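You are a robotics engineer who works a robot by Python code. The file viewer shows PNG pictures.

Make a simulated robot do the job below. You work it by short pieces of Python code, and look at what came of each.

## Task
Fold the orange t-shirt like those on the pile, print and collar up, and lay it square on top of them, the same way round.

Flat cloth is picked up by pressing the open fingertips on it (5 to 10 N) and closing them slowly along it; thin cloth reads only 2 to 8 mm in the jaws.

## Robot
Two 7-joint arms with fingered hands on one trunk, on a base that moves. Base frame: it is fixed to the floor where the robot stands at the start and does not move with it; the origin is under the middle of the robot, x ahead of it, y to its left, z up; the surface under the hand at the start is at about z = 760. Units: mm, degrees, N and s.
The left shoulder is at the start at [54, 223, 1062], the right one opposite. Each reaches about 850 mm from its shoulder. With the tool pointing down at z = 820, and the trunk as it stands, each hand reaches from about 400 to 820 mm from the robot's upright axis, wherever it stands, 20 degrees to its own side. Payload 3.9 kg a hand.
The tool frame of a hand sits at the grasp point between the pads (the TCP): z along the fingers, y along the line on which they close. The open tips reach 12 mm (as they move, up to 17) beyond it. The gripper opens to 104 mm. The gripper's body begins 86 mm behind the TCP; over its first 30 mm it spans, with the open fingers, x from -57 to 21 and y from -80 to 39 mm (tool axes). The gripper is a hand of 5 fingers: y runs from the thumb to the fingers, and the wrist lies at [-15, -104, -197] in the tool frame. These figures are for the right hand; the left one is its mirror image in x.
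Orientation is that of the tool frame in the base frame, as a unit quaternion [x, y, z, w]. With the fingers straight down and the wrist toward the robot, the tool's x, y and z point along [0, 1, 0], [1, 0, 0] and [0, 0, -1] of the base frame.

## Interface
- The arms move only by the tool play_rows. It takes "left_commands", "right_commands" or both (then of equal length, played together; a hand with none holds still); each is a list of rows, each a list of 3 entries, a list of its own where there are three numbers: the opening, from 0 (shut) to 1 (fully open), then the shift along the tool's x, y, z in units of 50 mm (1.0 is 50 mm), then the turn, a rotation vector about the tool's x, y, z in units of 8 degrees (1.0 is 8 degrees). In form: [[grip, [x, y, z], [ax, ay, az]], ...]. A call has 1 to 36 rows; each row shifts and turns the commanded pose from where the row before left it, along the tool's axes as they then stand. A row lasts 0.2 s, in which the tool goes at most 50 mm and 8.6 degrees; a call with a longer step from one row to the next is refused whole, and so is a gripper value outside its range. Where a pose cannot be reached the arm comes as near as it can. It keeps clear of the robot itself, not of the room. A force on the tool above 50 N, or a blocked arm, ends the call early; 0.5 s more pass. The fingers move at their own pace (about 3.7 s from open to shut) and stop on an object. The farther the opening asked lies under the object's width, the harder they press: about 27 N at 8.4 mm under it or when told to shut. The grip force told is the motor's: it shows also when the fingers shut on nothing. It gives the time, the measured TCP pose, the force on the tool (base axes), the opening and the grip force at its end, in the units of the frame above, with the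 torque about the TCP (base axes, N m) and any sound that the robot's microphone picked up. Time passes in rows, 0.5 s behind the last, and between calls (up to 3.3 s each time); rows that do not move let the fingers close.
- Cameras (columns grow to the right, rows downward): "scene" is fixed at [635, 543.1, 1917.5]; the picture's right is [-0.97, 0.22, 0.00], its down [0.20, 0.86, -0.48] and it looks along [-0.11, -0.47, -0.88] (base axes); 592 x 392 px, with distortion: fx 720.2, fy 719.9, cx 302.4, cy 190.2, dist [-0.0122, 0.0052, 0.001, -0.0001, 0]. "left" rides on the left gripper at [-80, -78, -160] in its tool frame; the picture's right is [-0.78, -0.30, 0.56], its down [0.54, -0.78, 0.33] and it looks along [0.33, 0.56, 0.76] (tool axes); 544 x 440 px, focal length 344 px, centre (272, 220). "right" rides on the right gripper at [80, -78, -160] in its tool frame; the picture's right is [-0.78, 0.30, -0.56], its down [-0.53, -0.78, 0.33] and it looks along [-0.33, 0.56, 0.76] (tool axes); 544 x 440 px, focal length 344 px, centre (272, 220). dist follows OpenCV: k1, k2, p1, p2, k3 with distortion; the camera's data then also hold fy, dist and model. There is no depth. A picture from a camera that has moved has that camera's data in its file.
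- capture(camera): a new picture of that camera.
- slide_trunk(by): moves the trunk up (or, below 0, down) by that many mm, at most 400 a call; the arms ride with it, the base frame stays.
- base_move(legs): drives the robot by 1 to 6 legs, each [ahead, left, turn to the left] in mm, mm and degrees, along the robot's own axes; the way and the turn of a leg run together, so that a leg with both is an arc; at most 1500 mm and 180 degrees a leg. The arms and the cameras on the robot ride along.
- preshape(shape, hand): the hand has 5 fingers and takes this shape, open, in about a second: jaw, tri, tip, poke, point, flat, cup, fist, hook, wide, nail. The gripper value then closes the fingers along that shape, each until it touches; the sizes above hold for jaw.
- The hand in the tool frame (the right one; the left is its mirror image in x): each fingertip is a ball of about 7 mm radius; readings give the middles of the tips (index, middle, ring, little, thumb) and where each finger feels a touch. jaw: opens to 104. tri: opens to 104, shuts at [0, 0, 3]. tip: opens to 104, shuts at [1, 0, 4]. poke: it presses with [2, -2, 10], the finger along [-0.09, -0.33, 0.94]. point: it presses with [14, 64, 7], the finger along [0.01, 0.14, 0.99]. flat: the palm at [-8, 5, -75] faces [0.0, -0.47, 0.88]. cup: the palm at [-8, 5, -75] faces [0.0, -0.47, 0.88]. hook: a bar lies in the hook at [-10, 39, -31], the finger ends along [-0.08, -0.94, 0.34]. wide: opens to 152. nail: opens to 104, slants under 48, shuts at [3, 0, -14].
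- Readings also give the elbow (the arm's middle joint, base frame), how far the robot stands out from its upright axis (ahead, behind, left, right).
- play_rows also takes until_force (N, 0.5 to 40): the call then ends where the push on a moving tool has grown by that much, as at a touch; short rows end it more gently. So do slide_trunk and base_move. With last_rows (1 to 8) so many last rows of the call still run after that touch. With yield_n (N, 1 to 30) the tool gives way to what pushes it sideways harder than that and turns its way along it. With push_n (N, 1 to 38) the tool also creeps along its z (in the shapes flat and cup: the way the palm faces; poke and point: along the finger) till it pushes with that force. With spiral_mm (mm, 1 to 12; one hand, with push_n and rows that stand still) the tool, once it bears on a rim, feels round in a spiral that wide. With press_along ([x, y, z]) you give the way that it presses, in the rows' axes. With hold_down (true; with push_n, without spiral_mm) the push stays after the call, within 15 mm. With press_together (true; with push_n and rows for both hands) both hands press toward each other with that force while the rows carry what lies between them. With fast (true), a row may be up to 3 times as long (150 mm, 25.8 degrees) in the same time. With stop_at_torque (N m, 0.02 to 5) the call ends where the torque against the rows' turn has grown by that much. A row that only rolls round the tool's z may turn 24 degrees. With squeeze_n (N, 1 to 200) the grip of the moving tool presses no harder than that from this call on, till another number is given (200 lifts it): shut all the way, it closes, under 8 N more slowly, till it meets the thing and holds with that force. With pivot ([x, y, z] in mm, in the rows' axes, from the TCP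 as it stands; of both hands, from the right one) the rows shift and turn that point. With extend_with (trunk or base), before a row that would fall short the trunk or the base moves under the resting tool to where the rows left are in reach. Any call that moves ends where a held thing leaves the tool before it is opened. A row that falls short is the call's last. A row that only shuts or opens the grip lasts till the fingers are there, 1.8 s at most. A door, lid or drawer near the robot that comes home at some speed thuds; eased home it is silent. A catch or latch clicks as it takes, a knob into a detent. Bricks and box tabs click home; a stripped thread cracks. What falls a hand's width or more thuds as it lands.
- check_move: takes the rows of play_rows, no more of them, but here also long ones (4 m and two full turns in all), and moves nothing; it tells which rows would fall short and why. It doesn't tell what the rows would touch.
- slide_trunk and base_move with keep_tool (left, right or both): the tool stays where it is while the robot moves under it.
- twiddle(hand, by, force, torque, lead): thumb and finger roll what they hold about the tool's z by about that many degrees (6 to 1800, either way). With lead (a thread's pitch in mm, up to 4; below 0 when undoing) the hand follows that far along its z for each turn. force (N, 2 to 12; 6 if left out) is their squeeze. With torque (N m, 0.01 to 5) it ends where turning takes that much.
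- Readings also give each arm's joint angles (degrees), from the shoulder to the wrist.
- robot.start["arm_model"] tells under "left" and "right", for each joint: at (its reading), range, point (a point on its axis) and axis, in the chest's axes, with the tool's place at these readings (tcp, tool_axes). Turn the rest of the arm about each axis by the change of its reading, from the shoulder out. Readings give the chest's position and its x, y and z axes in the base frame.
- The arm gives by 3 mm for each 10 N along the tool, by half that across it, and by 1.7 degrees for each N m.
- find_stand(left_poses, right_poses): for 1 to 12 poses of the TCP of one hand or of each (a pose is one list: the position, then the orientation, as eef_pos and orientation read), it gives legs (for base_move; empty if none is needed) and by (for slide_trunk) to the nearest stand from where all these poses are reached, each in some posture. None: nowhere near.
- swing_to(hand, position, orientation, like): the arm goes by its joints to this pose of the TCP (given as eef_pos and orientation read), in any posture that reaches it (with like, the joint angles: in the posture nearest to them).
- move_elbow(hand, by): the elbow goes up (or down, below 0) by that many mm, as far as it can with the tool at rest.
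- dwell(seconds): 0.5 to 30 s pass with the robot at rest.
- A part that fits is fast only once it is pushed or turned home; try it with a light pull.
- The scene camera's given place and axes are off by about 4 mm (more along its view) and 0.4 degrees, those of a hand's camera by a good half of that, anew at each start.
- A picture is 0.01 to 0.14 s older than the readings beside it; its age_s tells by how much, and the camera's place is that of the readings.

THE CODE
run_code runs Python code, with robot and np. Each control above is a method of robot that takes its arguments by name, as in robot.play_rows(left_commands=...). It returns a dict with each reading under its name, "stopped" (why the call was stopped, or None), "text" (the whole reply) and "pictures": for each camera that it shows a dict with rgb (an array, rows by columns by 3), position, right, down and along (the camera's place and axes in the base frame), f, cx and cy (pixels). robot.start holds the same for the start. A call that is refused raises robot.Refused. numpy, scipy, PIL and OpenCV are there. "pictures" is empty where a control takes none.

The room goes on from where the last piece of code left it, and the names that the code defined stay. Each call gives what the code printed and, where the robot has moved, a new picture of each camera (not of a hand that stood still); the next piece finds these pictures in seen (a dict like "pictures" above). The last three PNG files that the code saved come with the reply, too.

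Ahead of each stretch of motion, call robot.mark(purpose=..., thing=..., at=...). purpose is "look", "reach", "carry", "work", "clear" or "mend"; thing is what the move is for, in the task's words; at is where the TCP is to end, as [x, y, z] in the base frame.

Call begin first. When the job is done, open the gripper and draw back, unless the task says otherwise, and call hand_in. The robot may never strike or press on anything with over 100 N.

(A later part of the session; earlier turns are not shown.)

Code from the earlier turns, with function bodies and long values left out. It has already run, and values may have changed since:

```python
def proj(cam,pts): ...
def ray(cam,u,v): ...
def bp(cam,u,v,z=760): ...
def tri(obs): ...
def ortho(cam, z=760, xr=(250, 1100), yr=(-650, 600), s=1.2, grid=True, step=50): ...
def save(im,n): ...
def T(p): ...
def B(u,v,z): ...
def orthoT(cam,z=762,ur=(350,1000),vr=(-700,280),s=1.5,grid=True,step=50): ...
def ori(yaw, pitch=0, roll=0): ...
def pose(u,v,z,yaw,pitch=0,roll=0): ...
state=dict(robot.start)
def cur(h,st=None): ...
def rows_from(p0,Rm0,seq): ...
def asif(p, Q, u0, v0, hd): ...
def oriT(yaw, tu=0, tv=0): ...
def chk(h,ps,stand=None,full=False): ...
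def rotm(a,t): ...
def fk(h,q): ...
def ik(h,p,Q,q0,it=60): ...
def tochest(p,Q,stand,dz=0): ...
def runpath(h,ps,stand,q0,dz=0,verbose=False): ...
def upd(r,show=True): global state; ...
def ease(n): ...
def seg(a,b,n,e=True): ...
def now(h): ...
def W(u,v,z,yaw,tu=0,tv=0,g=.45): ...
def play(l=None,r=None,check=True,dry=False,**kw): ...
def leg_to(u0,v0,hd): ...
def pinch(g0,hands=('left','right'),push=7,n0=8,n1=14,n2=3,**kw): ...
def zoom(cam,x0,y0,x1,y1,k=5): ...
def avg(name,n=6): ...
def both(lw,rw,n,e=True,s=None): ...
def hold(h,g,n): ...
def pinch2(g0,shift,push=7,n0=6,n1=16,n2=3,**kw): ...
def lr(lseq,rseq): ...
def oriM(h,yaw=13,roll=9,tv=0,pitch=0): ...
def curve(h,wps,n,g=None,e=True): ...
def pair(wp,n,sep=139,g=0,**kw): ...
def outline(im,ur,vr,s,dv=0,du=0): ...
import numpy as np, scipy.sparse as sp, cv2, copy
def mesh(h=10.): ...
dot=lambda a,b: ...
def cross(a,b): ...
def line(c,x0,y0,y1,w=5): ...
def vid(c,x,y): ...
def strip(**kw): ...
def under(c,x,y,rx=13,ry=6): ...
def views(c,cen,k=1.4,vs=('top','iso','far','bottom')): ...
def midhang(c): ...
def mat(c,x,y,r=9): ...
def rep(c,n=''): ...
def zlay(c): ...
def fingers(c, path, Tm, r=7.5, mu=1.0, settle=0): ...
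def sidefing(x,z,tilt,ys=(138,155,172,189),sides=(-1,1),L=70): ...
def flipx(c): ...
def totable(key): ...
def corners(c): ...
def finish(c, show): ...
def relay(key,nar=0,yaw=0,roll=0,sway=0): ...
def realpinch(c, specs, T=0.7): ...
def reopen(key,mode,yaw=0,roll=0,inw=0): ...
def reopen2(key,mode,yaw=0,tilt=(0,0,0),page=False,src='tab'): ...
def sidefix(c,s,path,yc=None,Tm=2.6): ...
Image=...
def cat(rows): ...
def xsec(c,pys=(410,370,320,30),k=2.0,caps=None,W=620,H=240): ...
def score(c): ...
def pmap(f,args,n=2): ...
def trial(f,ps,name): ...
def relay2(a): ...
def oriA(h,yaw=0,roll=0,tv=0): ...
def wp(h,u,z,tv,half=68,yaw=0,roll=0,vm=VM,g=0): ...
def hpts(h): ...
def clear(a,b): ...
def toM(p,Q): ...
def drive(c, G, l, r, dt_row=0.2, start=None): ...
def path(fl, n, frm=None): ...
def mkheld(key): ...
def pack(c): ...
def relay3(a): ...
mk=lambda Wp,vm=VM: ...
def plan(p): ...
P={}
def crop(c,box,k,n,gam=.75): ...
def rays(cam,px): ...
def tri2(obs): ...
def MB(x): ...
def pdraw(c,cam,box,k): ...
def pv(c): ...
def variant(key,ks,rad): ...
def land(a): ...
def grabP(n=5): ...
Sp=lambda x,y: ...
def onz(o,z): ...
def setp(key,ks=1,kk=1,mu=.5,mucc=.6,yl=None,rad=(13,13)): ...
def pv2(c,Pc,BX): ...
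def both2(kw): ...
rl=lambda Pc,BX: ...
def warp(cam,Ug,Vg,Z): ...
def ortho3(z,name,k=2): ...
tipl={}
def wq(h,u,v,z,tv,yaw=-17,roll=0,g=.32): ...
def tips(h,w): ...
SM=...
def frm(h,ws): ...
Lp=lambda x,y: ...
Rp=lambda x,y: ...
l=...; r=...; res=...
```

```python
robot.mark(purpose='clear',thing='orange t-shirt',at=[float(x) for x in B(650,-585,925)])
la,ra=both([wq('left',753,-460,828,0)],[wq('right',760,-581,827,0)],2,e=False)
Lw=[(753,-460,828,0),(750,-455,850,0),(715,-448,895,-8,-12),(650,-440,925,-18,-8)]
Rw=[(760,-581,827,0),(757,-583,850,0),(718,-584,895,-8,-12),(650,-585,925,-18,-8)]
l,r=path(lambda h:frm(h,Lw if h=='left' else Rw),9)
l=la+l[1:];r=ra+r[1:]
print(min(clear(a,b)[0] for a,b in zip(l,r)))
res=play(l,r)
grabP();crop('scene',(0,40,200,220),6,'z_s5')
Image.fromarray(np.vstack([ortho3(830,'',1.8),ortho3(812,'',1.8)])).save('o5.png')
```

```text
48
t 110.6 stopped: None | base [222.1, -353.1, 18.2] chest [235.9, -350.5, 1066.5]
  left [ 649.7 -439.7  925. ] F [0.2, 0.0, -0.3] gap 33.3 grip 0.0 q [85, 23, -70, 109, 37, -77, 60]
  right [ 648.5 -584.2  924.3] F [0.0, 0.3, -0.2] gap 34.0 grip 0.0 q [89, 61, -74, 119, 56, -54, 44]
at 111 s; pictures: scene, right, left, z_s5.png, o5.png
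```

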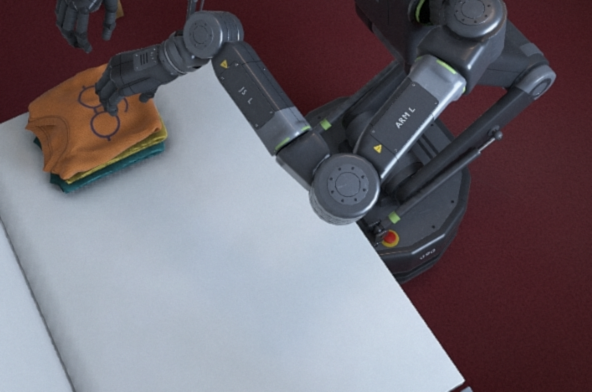

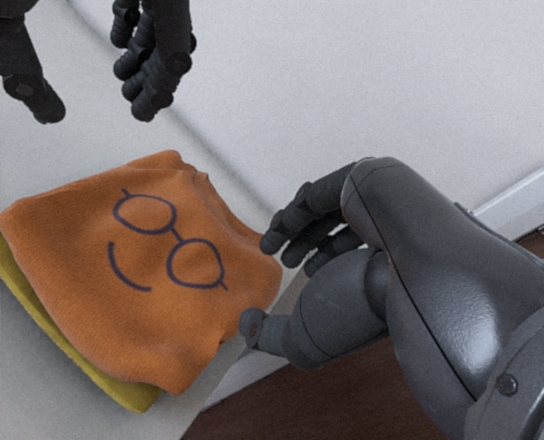

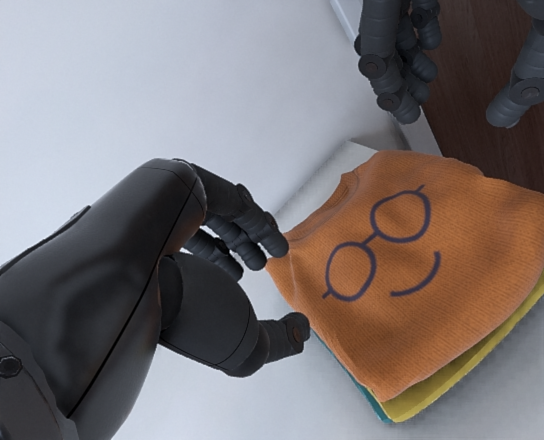

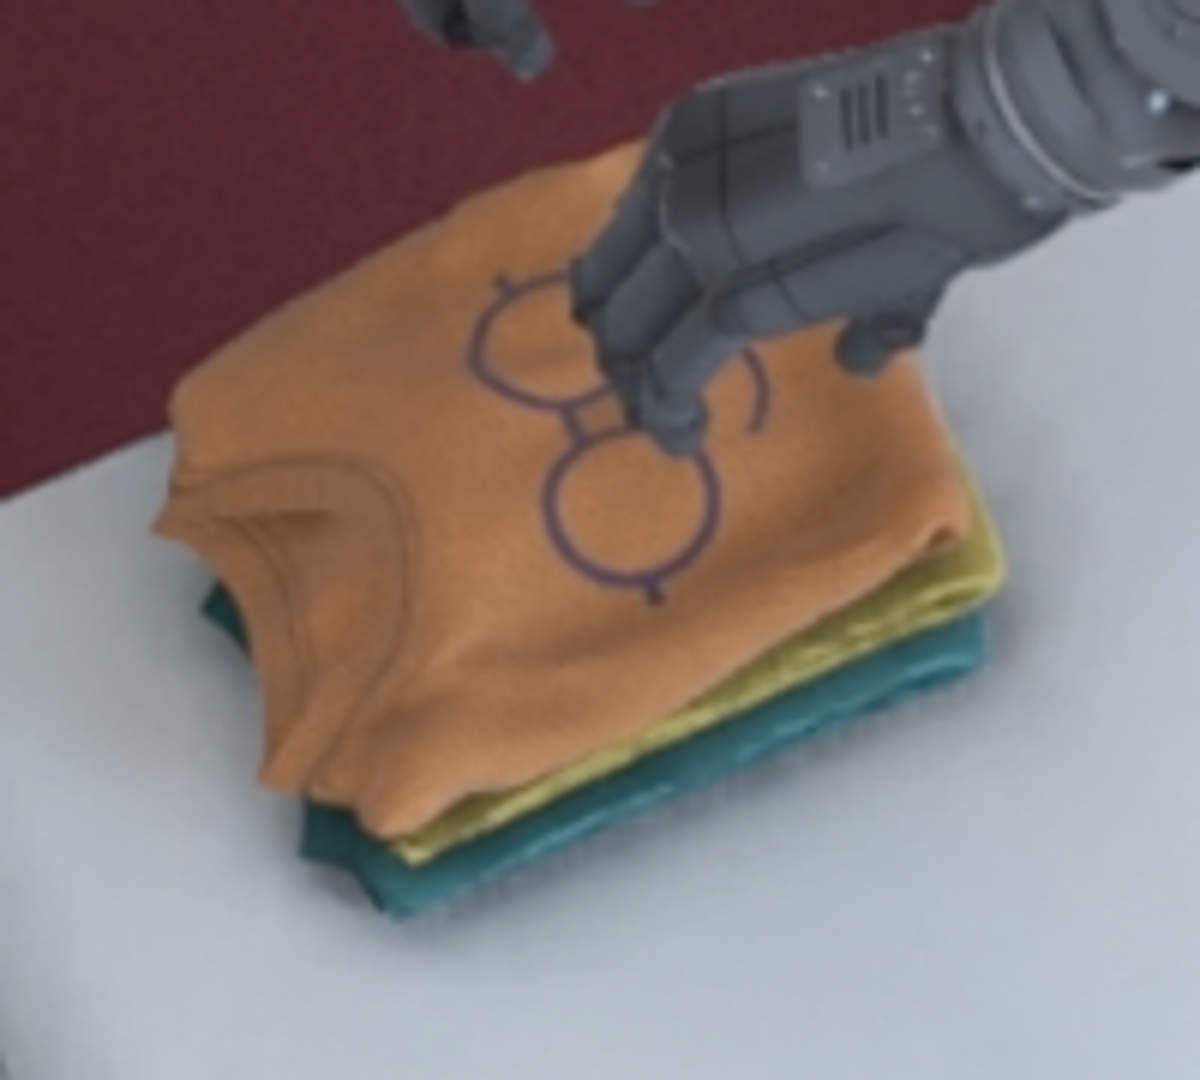

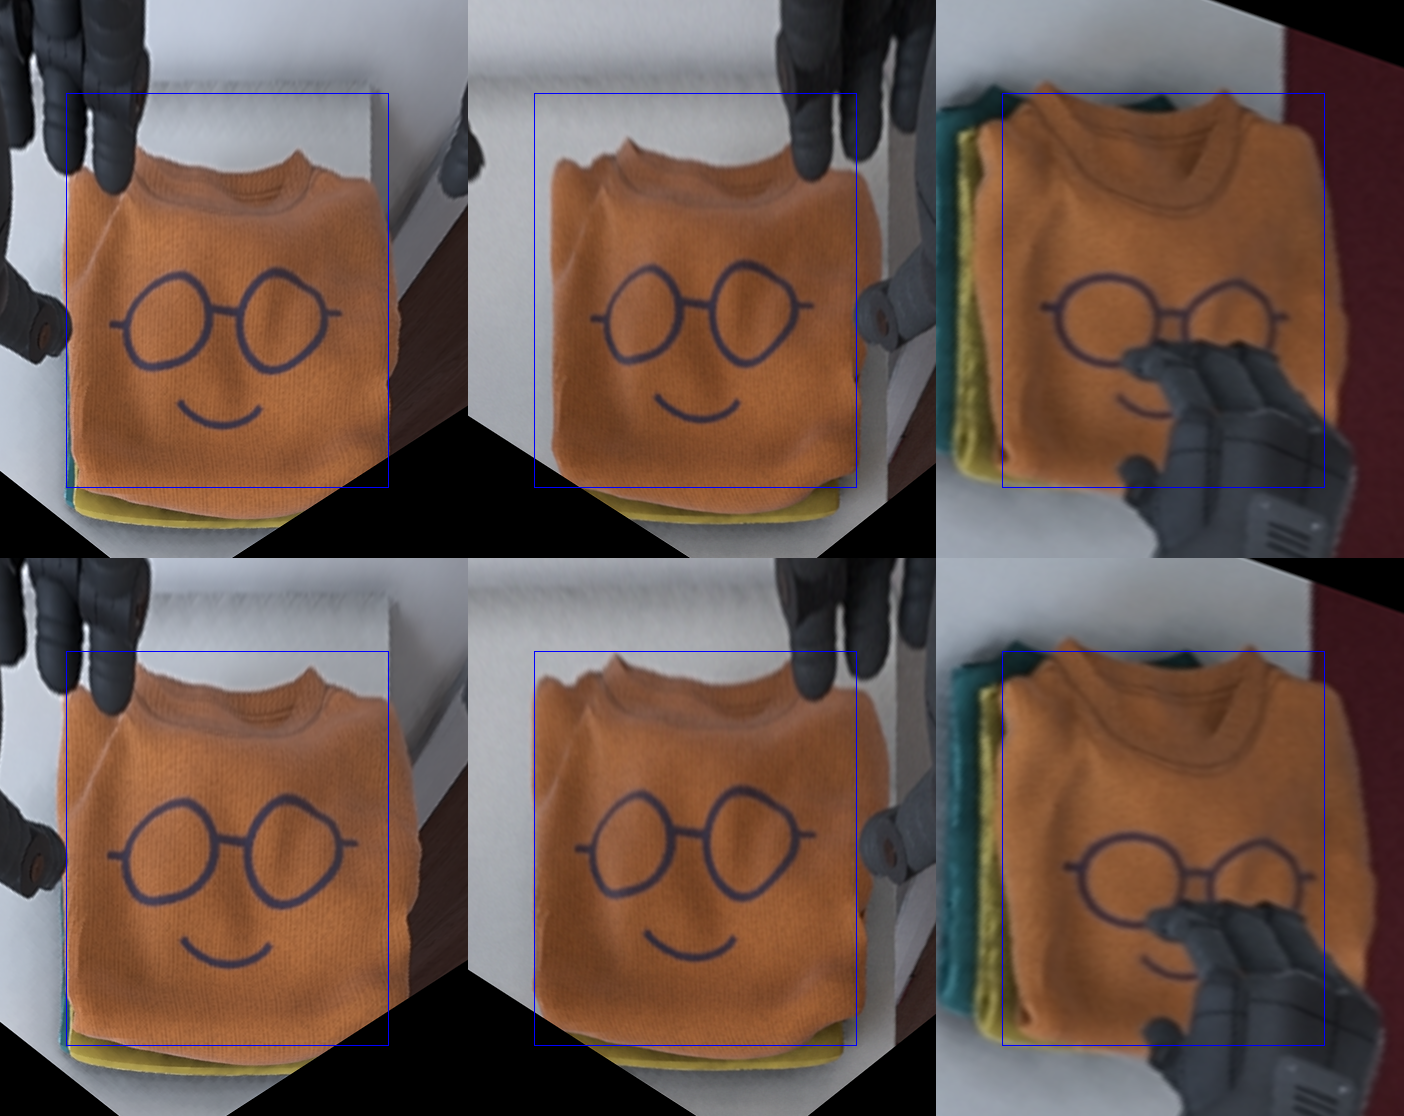

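```python
Pfin=dict(P)
crop('left',(260,130,544,420),4,'z_l5');crop('right',(0,130,300,420),4,'z_r5')
```

```text
at 111 s; pictures: z_l5.png, z_r5.png
```

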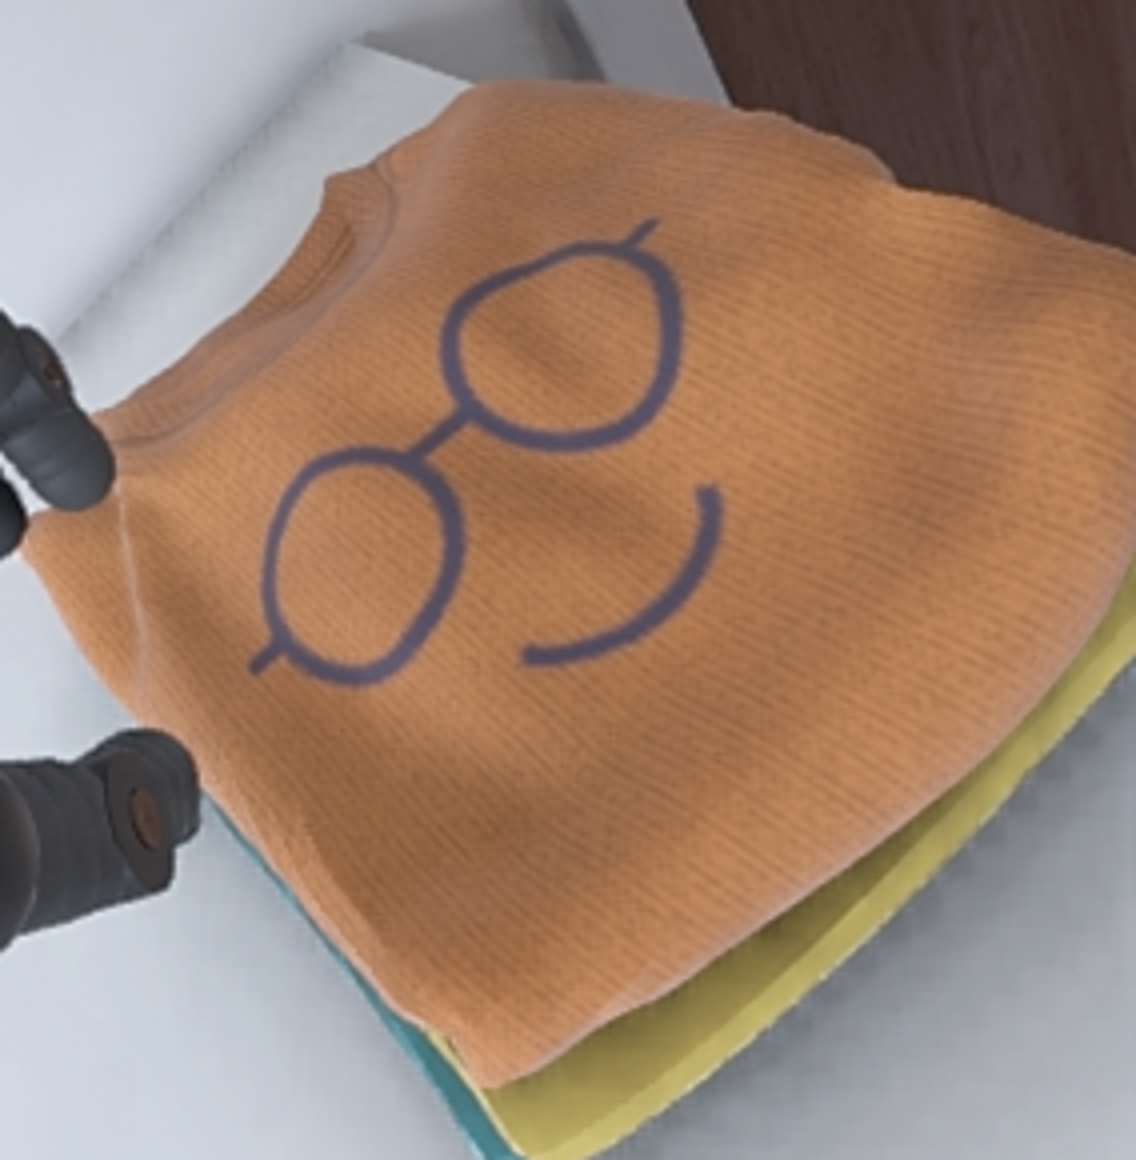

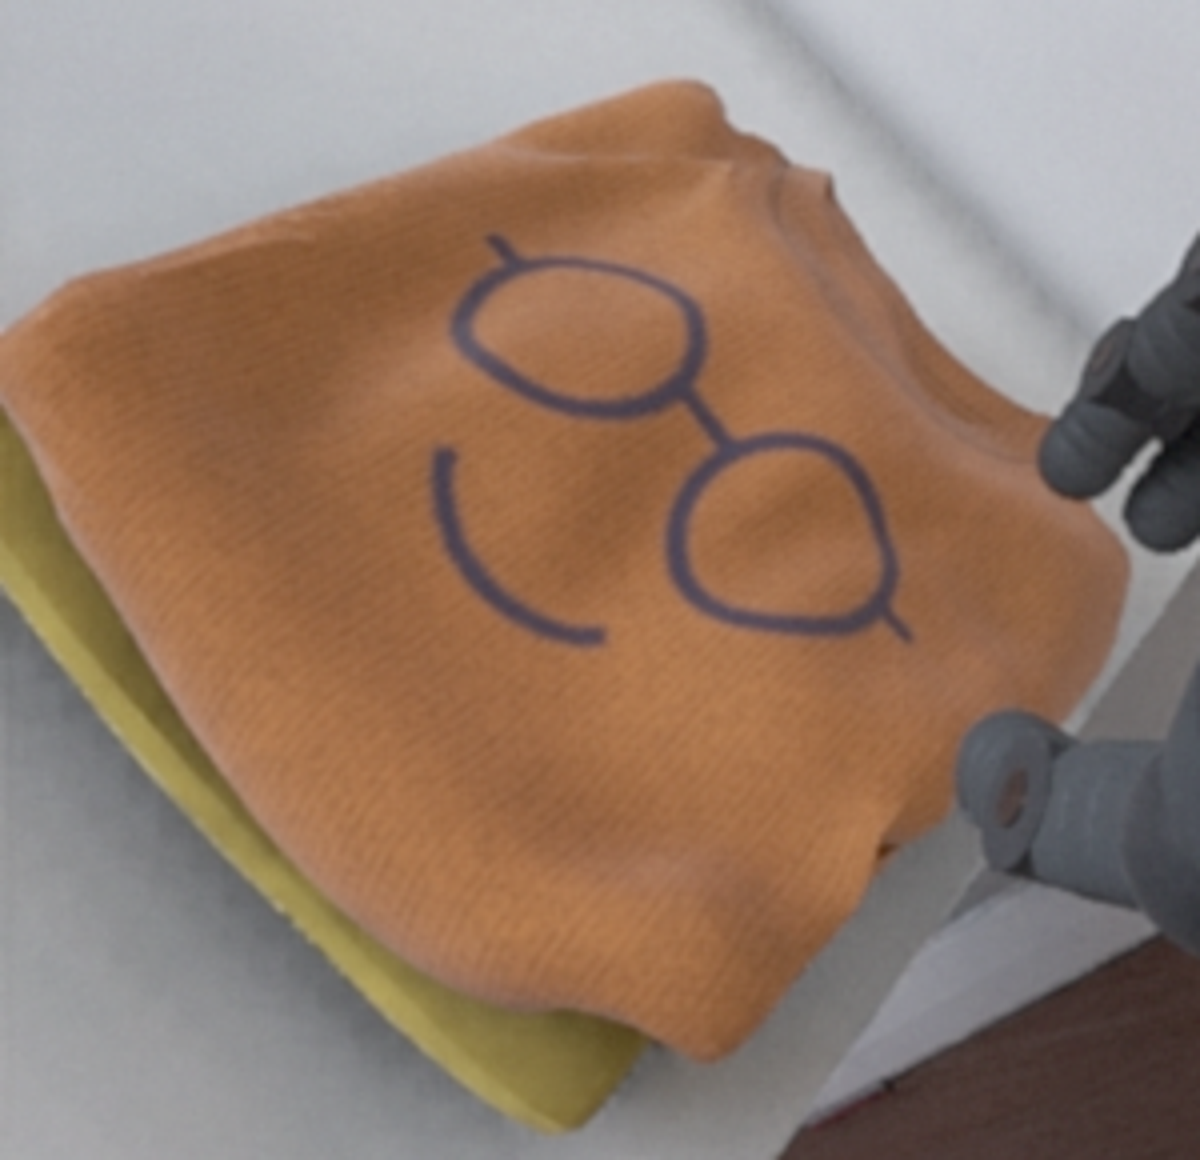

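```python
for n,o in dict(bridge=[Lp(440,437),Rp(705,418),Sp(574,425)],ltemple=[Lp(252,670),Rp(492,237),Sp(657,604)],rtemple=[Lp(654,222),Rp(910,640),Sp(500,277)],rtop=[Lp(480,285),Rp(845,455),Sp(476,368)],ltop=[Lp(300,480),Rp(665,283),Sp(548,505)],smileL=[Lp(524,657),Rp(446,450),Sp(752,432)],Lneck=[Rp(828,175),Sp(260,782)],Rneck=[Lp(327,178),Sp(152,530)],Lsh=[Lp(22,535),Rp(695,82),Sp(385,835)],nearL=[Lp(492,1086),Sp(965,525)],yelL=[Lp(530,1158),Sp(1000,585)],collarfront=[Lp(265,365),Rp(860,345),Sp(405,505)]).items():
    print(n,tri2(o),tri2(o[:2]))
```

```text
bridge (array([ 707., -513.,  836.]), [5, 0, 6]) (array([ 712., -510.,  827.]), [2, 2])
ltemple (array([ 710., -450.,  824.]), [5, 1, 6]) (array([ 717., -445.,  812.]), [1, 1])
rtemple (array([ 706., -576.,  835.]), [5, 0, 5]) (array([ 711., -577.,  826.]), [2, 2])
rtop (array([ 723., -541.,  842.]), [4, 4, 7]) (array([ 716., -538.,  846.]), [2, 2])
ltop (array([ 724., -485.,  840.]), [5, 3, 7]) (array([ 722., -483.,  837.]), [1, 1])
smileL (array([ 661., -488.,  830.]), [5, 1, 5]) (array([ 666., -486.,  818.]), [2, 2])
Lneck (array([ 836., -466.,  807.]), [3, 3]) (array([ 836., -466.,  807.]), [3, 3])
Rneck (array([ 833., -565.,  806.]), [6, 6]) (array([ 833., -565.,  806.]), [6, 6])
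Lsh (array([ 811., -425.,  812.]), [4, 1, 4]) (array([ 813., -423.,  808.]), [1, 1])
nearL (array([ 617., -431.,  823.]), [5, 5]) (array([ 617., -431.,  823.]), [5, 5])
yelL (array([ 615., -424.,  797.]), [4, 4]) (array([ 615., -424.,  797.]), [4, 4])
collarfront (array([ 763., -511.,  833.]), [12, 6, 7]) (array([ 817., -508.,  783.]), [1, 1])
at 111 s; pictures: none, as the robot has not moved
```

```python
robot.mark(purpose='mend',thing='orange t-shirt',at=[float(x) for x in B(712,-558,821)])
Lw=[(698,-466,884,-6,-18),(711,-474,857,0,-20),(712,-472,836,0,-20),(712,-466,821,0,-20)]
Rw=[(698,-560,884,-6,-18),(711,-553,857,0,-20),(712,-554,836,0,-20),(712,-558,821,0,-20)]
l,r=both(frm('left',Lw[:2]),frm('right',Rw[:2]),7)
print(min(clear(a,b)[0] for a,b in zip(l,r)))
res=play(l,r)
if res is not None and not res['stopped']:
    l,r=both(frm('left',Lw[2:]),frm('right',Rw[2:]),8,e=False)
    res=play(l,r,until_force=6)
grabP()
Image.fromarray(np.vstack([ortho3(820,'',1.8)])).save('o6.png')
```

```text
15
t 113.3 stopped: None | base [222.1, -353.1, 18.2] chest [237.1, -350.2, 1065.3]
  left [ 710.4 -473.6  855.9] F [0.1, 0.2, 0.1] gap 33.3 grip 0.0 q [86, 11, -70, 74, 63, -66, 29]
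  right [ 712.4 -555.   856.9] F [-0.2, -0.1, 0.0] gap 34.0 grip 0.0 q [90, 43, -78, 85, 85, -57, 12]
t 115.8 stopped: stopped in row 8 (right hand): the force on the tool changed by as much as was asked; the commanded pose now lies on the row's line, as far along as the tool got | base [222.1, -353.1, 18.2] chest [236.2, -350.2, 1065.3]
  left [ 712.  -467.5  824.3] F [0.9, -0.3, 2.4] gap 32.6 grip 0.0 q [82, 12, -70, 73, 61, -63, 28]
  right [ 711.4 -555.4  826.5] F [-0.8, 0.9, 3.3] gap 34.0 grip 0.0 q [87, 43, -78, 84, 84, -54, 10]
at 116 s; pictures: scene, right, left, o6.png
```

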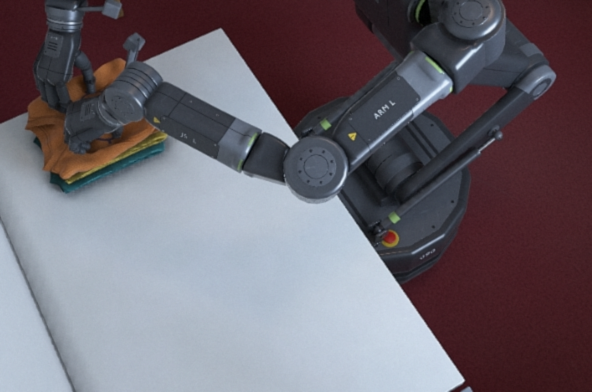

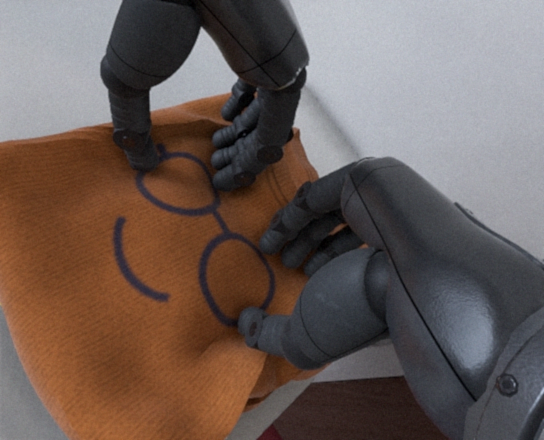

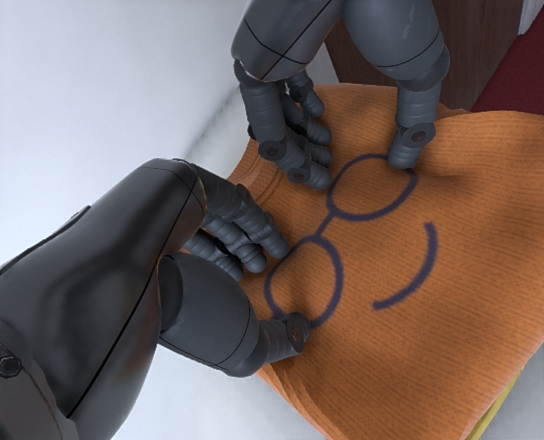

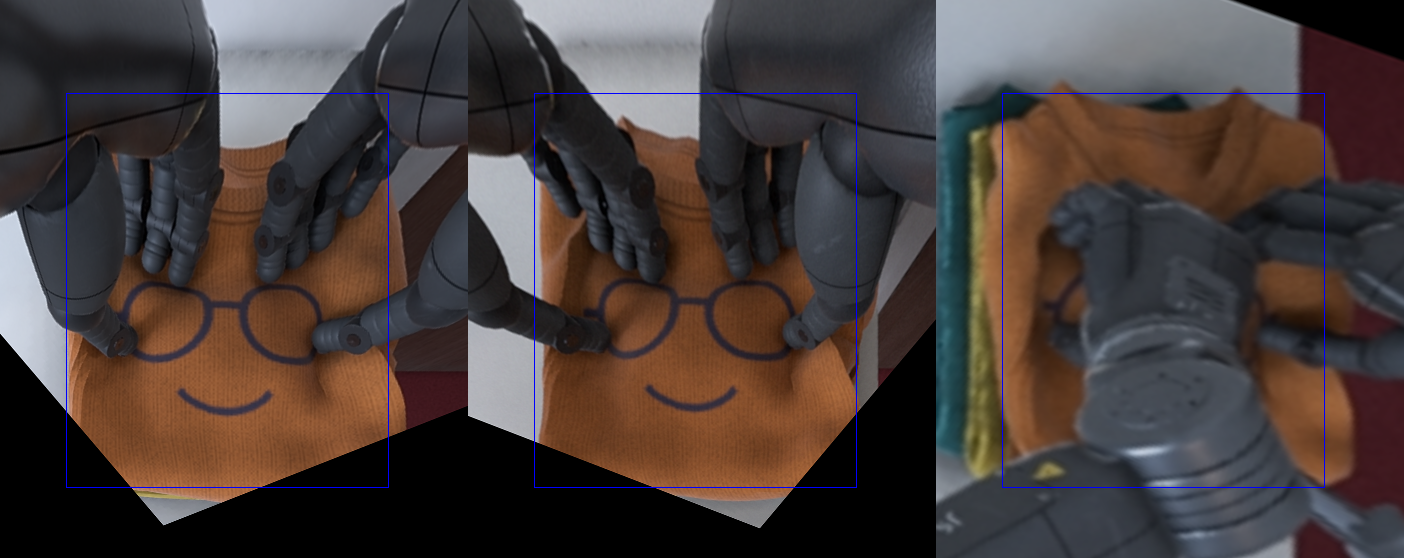

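```python
robot.mark(purpose='clear',thing='orange t-shirt',at=[float(x) for x in B(575,-625,975)])
pl,pr=T(cur('left')[0]),T(cur('right')[0])
Lw=[(*pl,0,-20,0,.32),(712,-464,840,0,-20,0,.32),(700,-455,885,-4,-18,0,.32),(640,-425,945,-12,-12,0,1),(575,-395,975,-18,-8,0,1)]
Rw=[(*pr,0,-20,0,.32),(712,-558,841,0,-20,0,.32),(700,-567,885,-4,-18,0,.32),(640,-597,945,-12,-12,0,1),(575,-625,975,-18,-8,0,1)]
l,r=path(lambda h:frm(h,Lw if h=='left' else Rw),15);l,r=l[1:],r[1:]
print(min(clear(a,b)[0] for a,b in zip(l,r)))
res=play(l,r)
grabP();crop('scene',(0,40,200,220),6,'z_s7')
Image.fromarray(np.vstack([ortho3(830,'',1.8),ortho3(812,'',1.8)])).save('o7.png')
```

```text
28
t 119.3 stopped: None | base [222.1, -353.1, 18.2] chest [235.3, -350.6, 1065.3]
  left [ 575.7 -393.9  974.6] F [0.3, -0.2, -0.5] gap 98.4 grip 0.0 q [90, 30, -65, 126, 46, -88, 64]
  right [ 576.  -623.9  974.9] F [0.1, 0.4, 0.2] gap 95.5 grip 0.2 q [95, 74, -69, 130, 70, -60, 41]
at 119 s; pictures: scene, right, left, z_s7.png, o7.png
```

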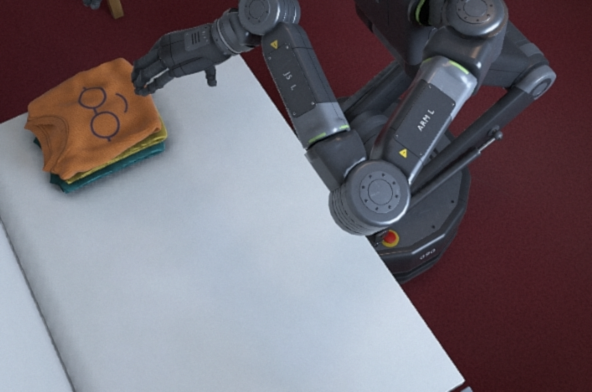

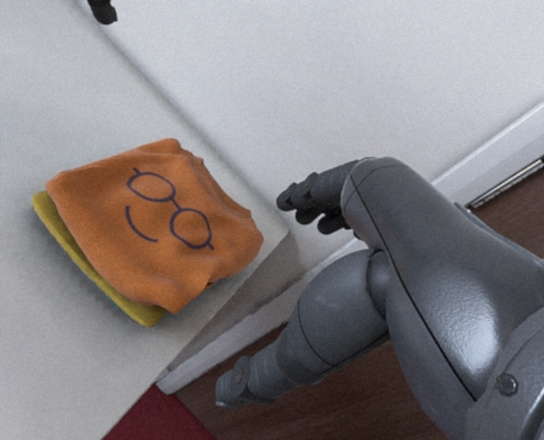

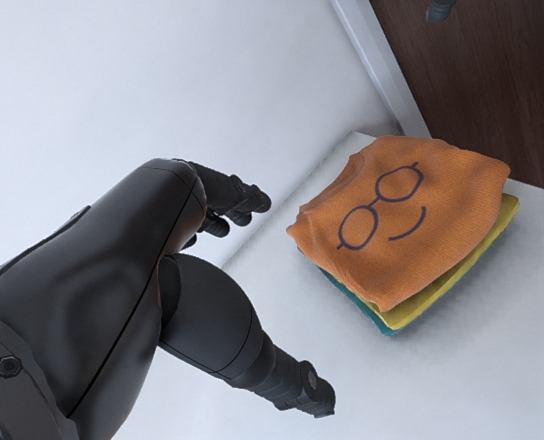

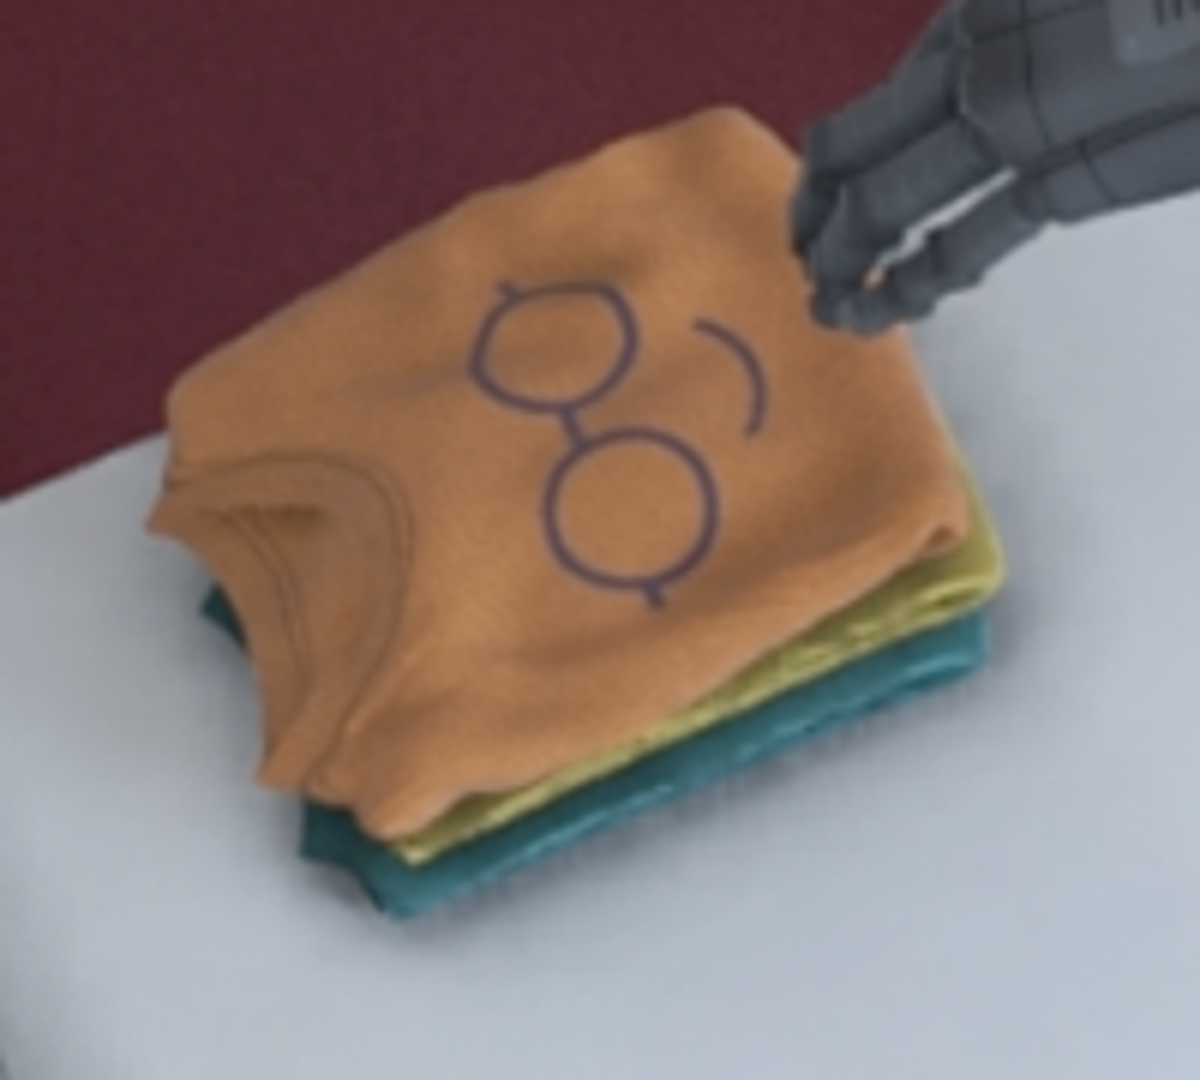

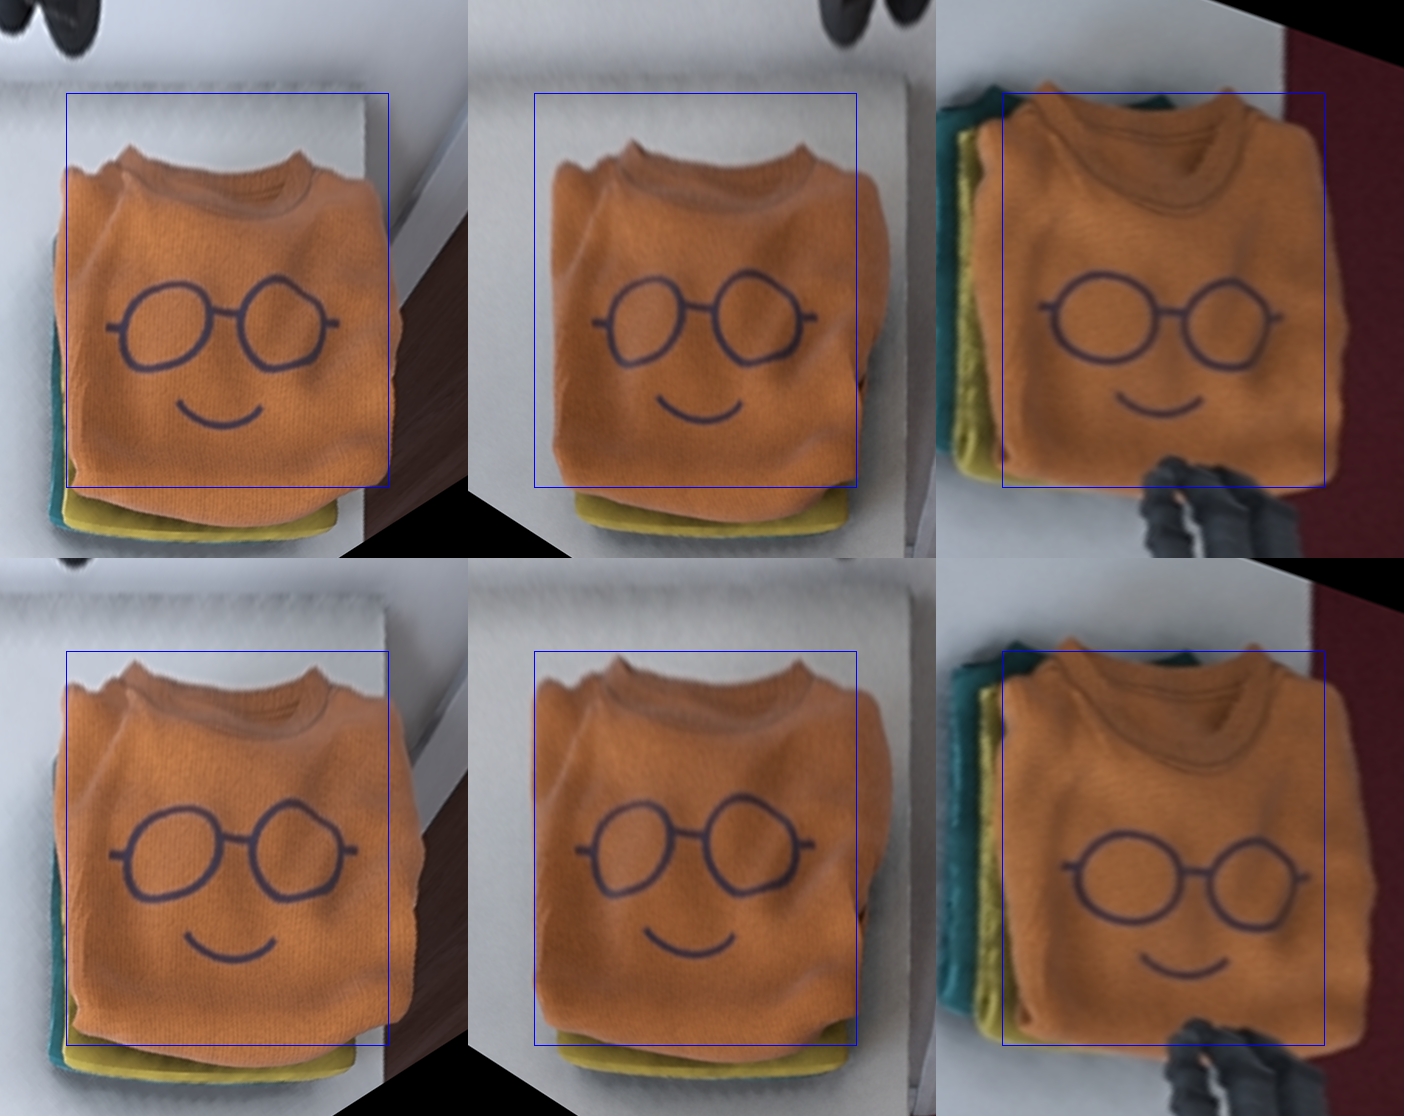

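```python
s0=robot.start['pictures']['scene']['rgb']
a=np.hstack([np.array(Image.fromarray((255*(x/255.)**.75).astype(np.uint8)).crop((10,45,185,205)).resize((700,640),Image.BICUBIC)) for x in(s0,P['scene']['rgb'])])
Image.fromarray(a).save('startend.png')
for n,o in dict(bridge=[('left',(372,204)),('right',(175,203)),Sp(573,425)]).items():print(n,tri2(o),tri2(o[:2]))
```

```text
bridge (array([ 708., -512.,  833.]), [7, 1, 7]) (array([ 716., -510.,  822.]), [1, 1])
at 119 s; pictures: startend.png
```

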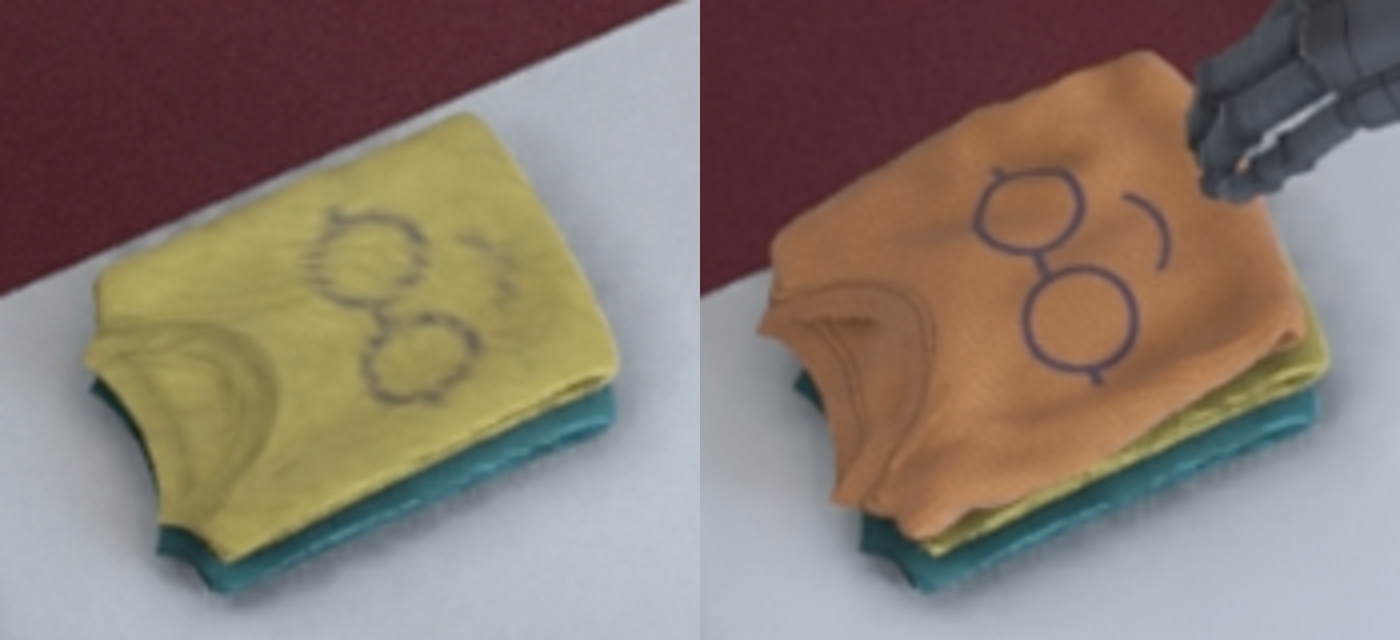

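Request:
hand_in()

```text
Handed in.
```

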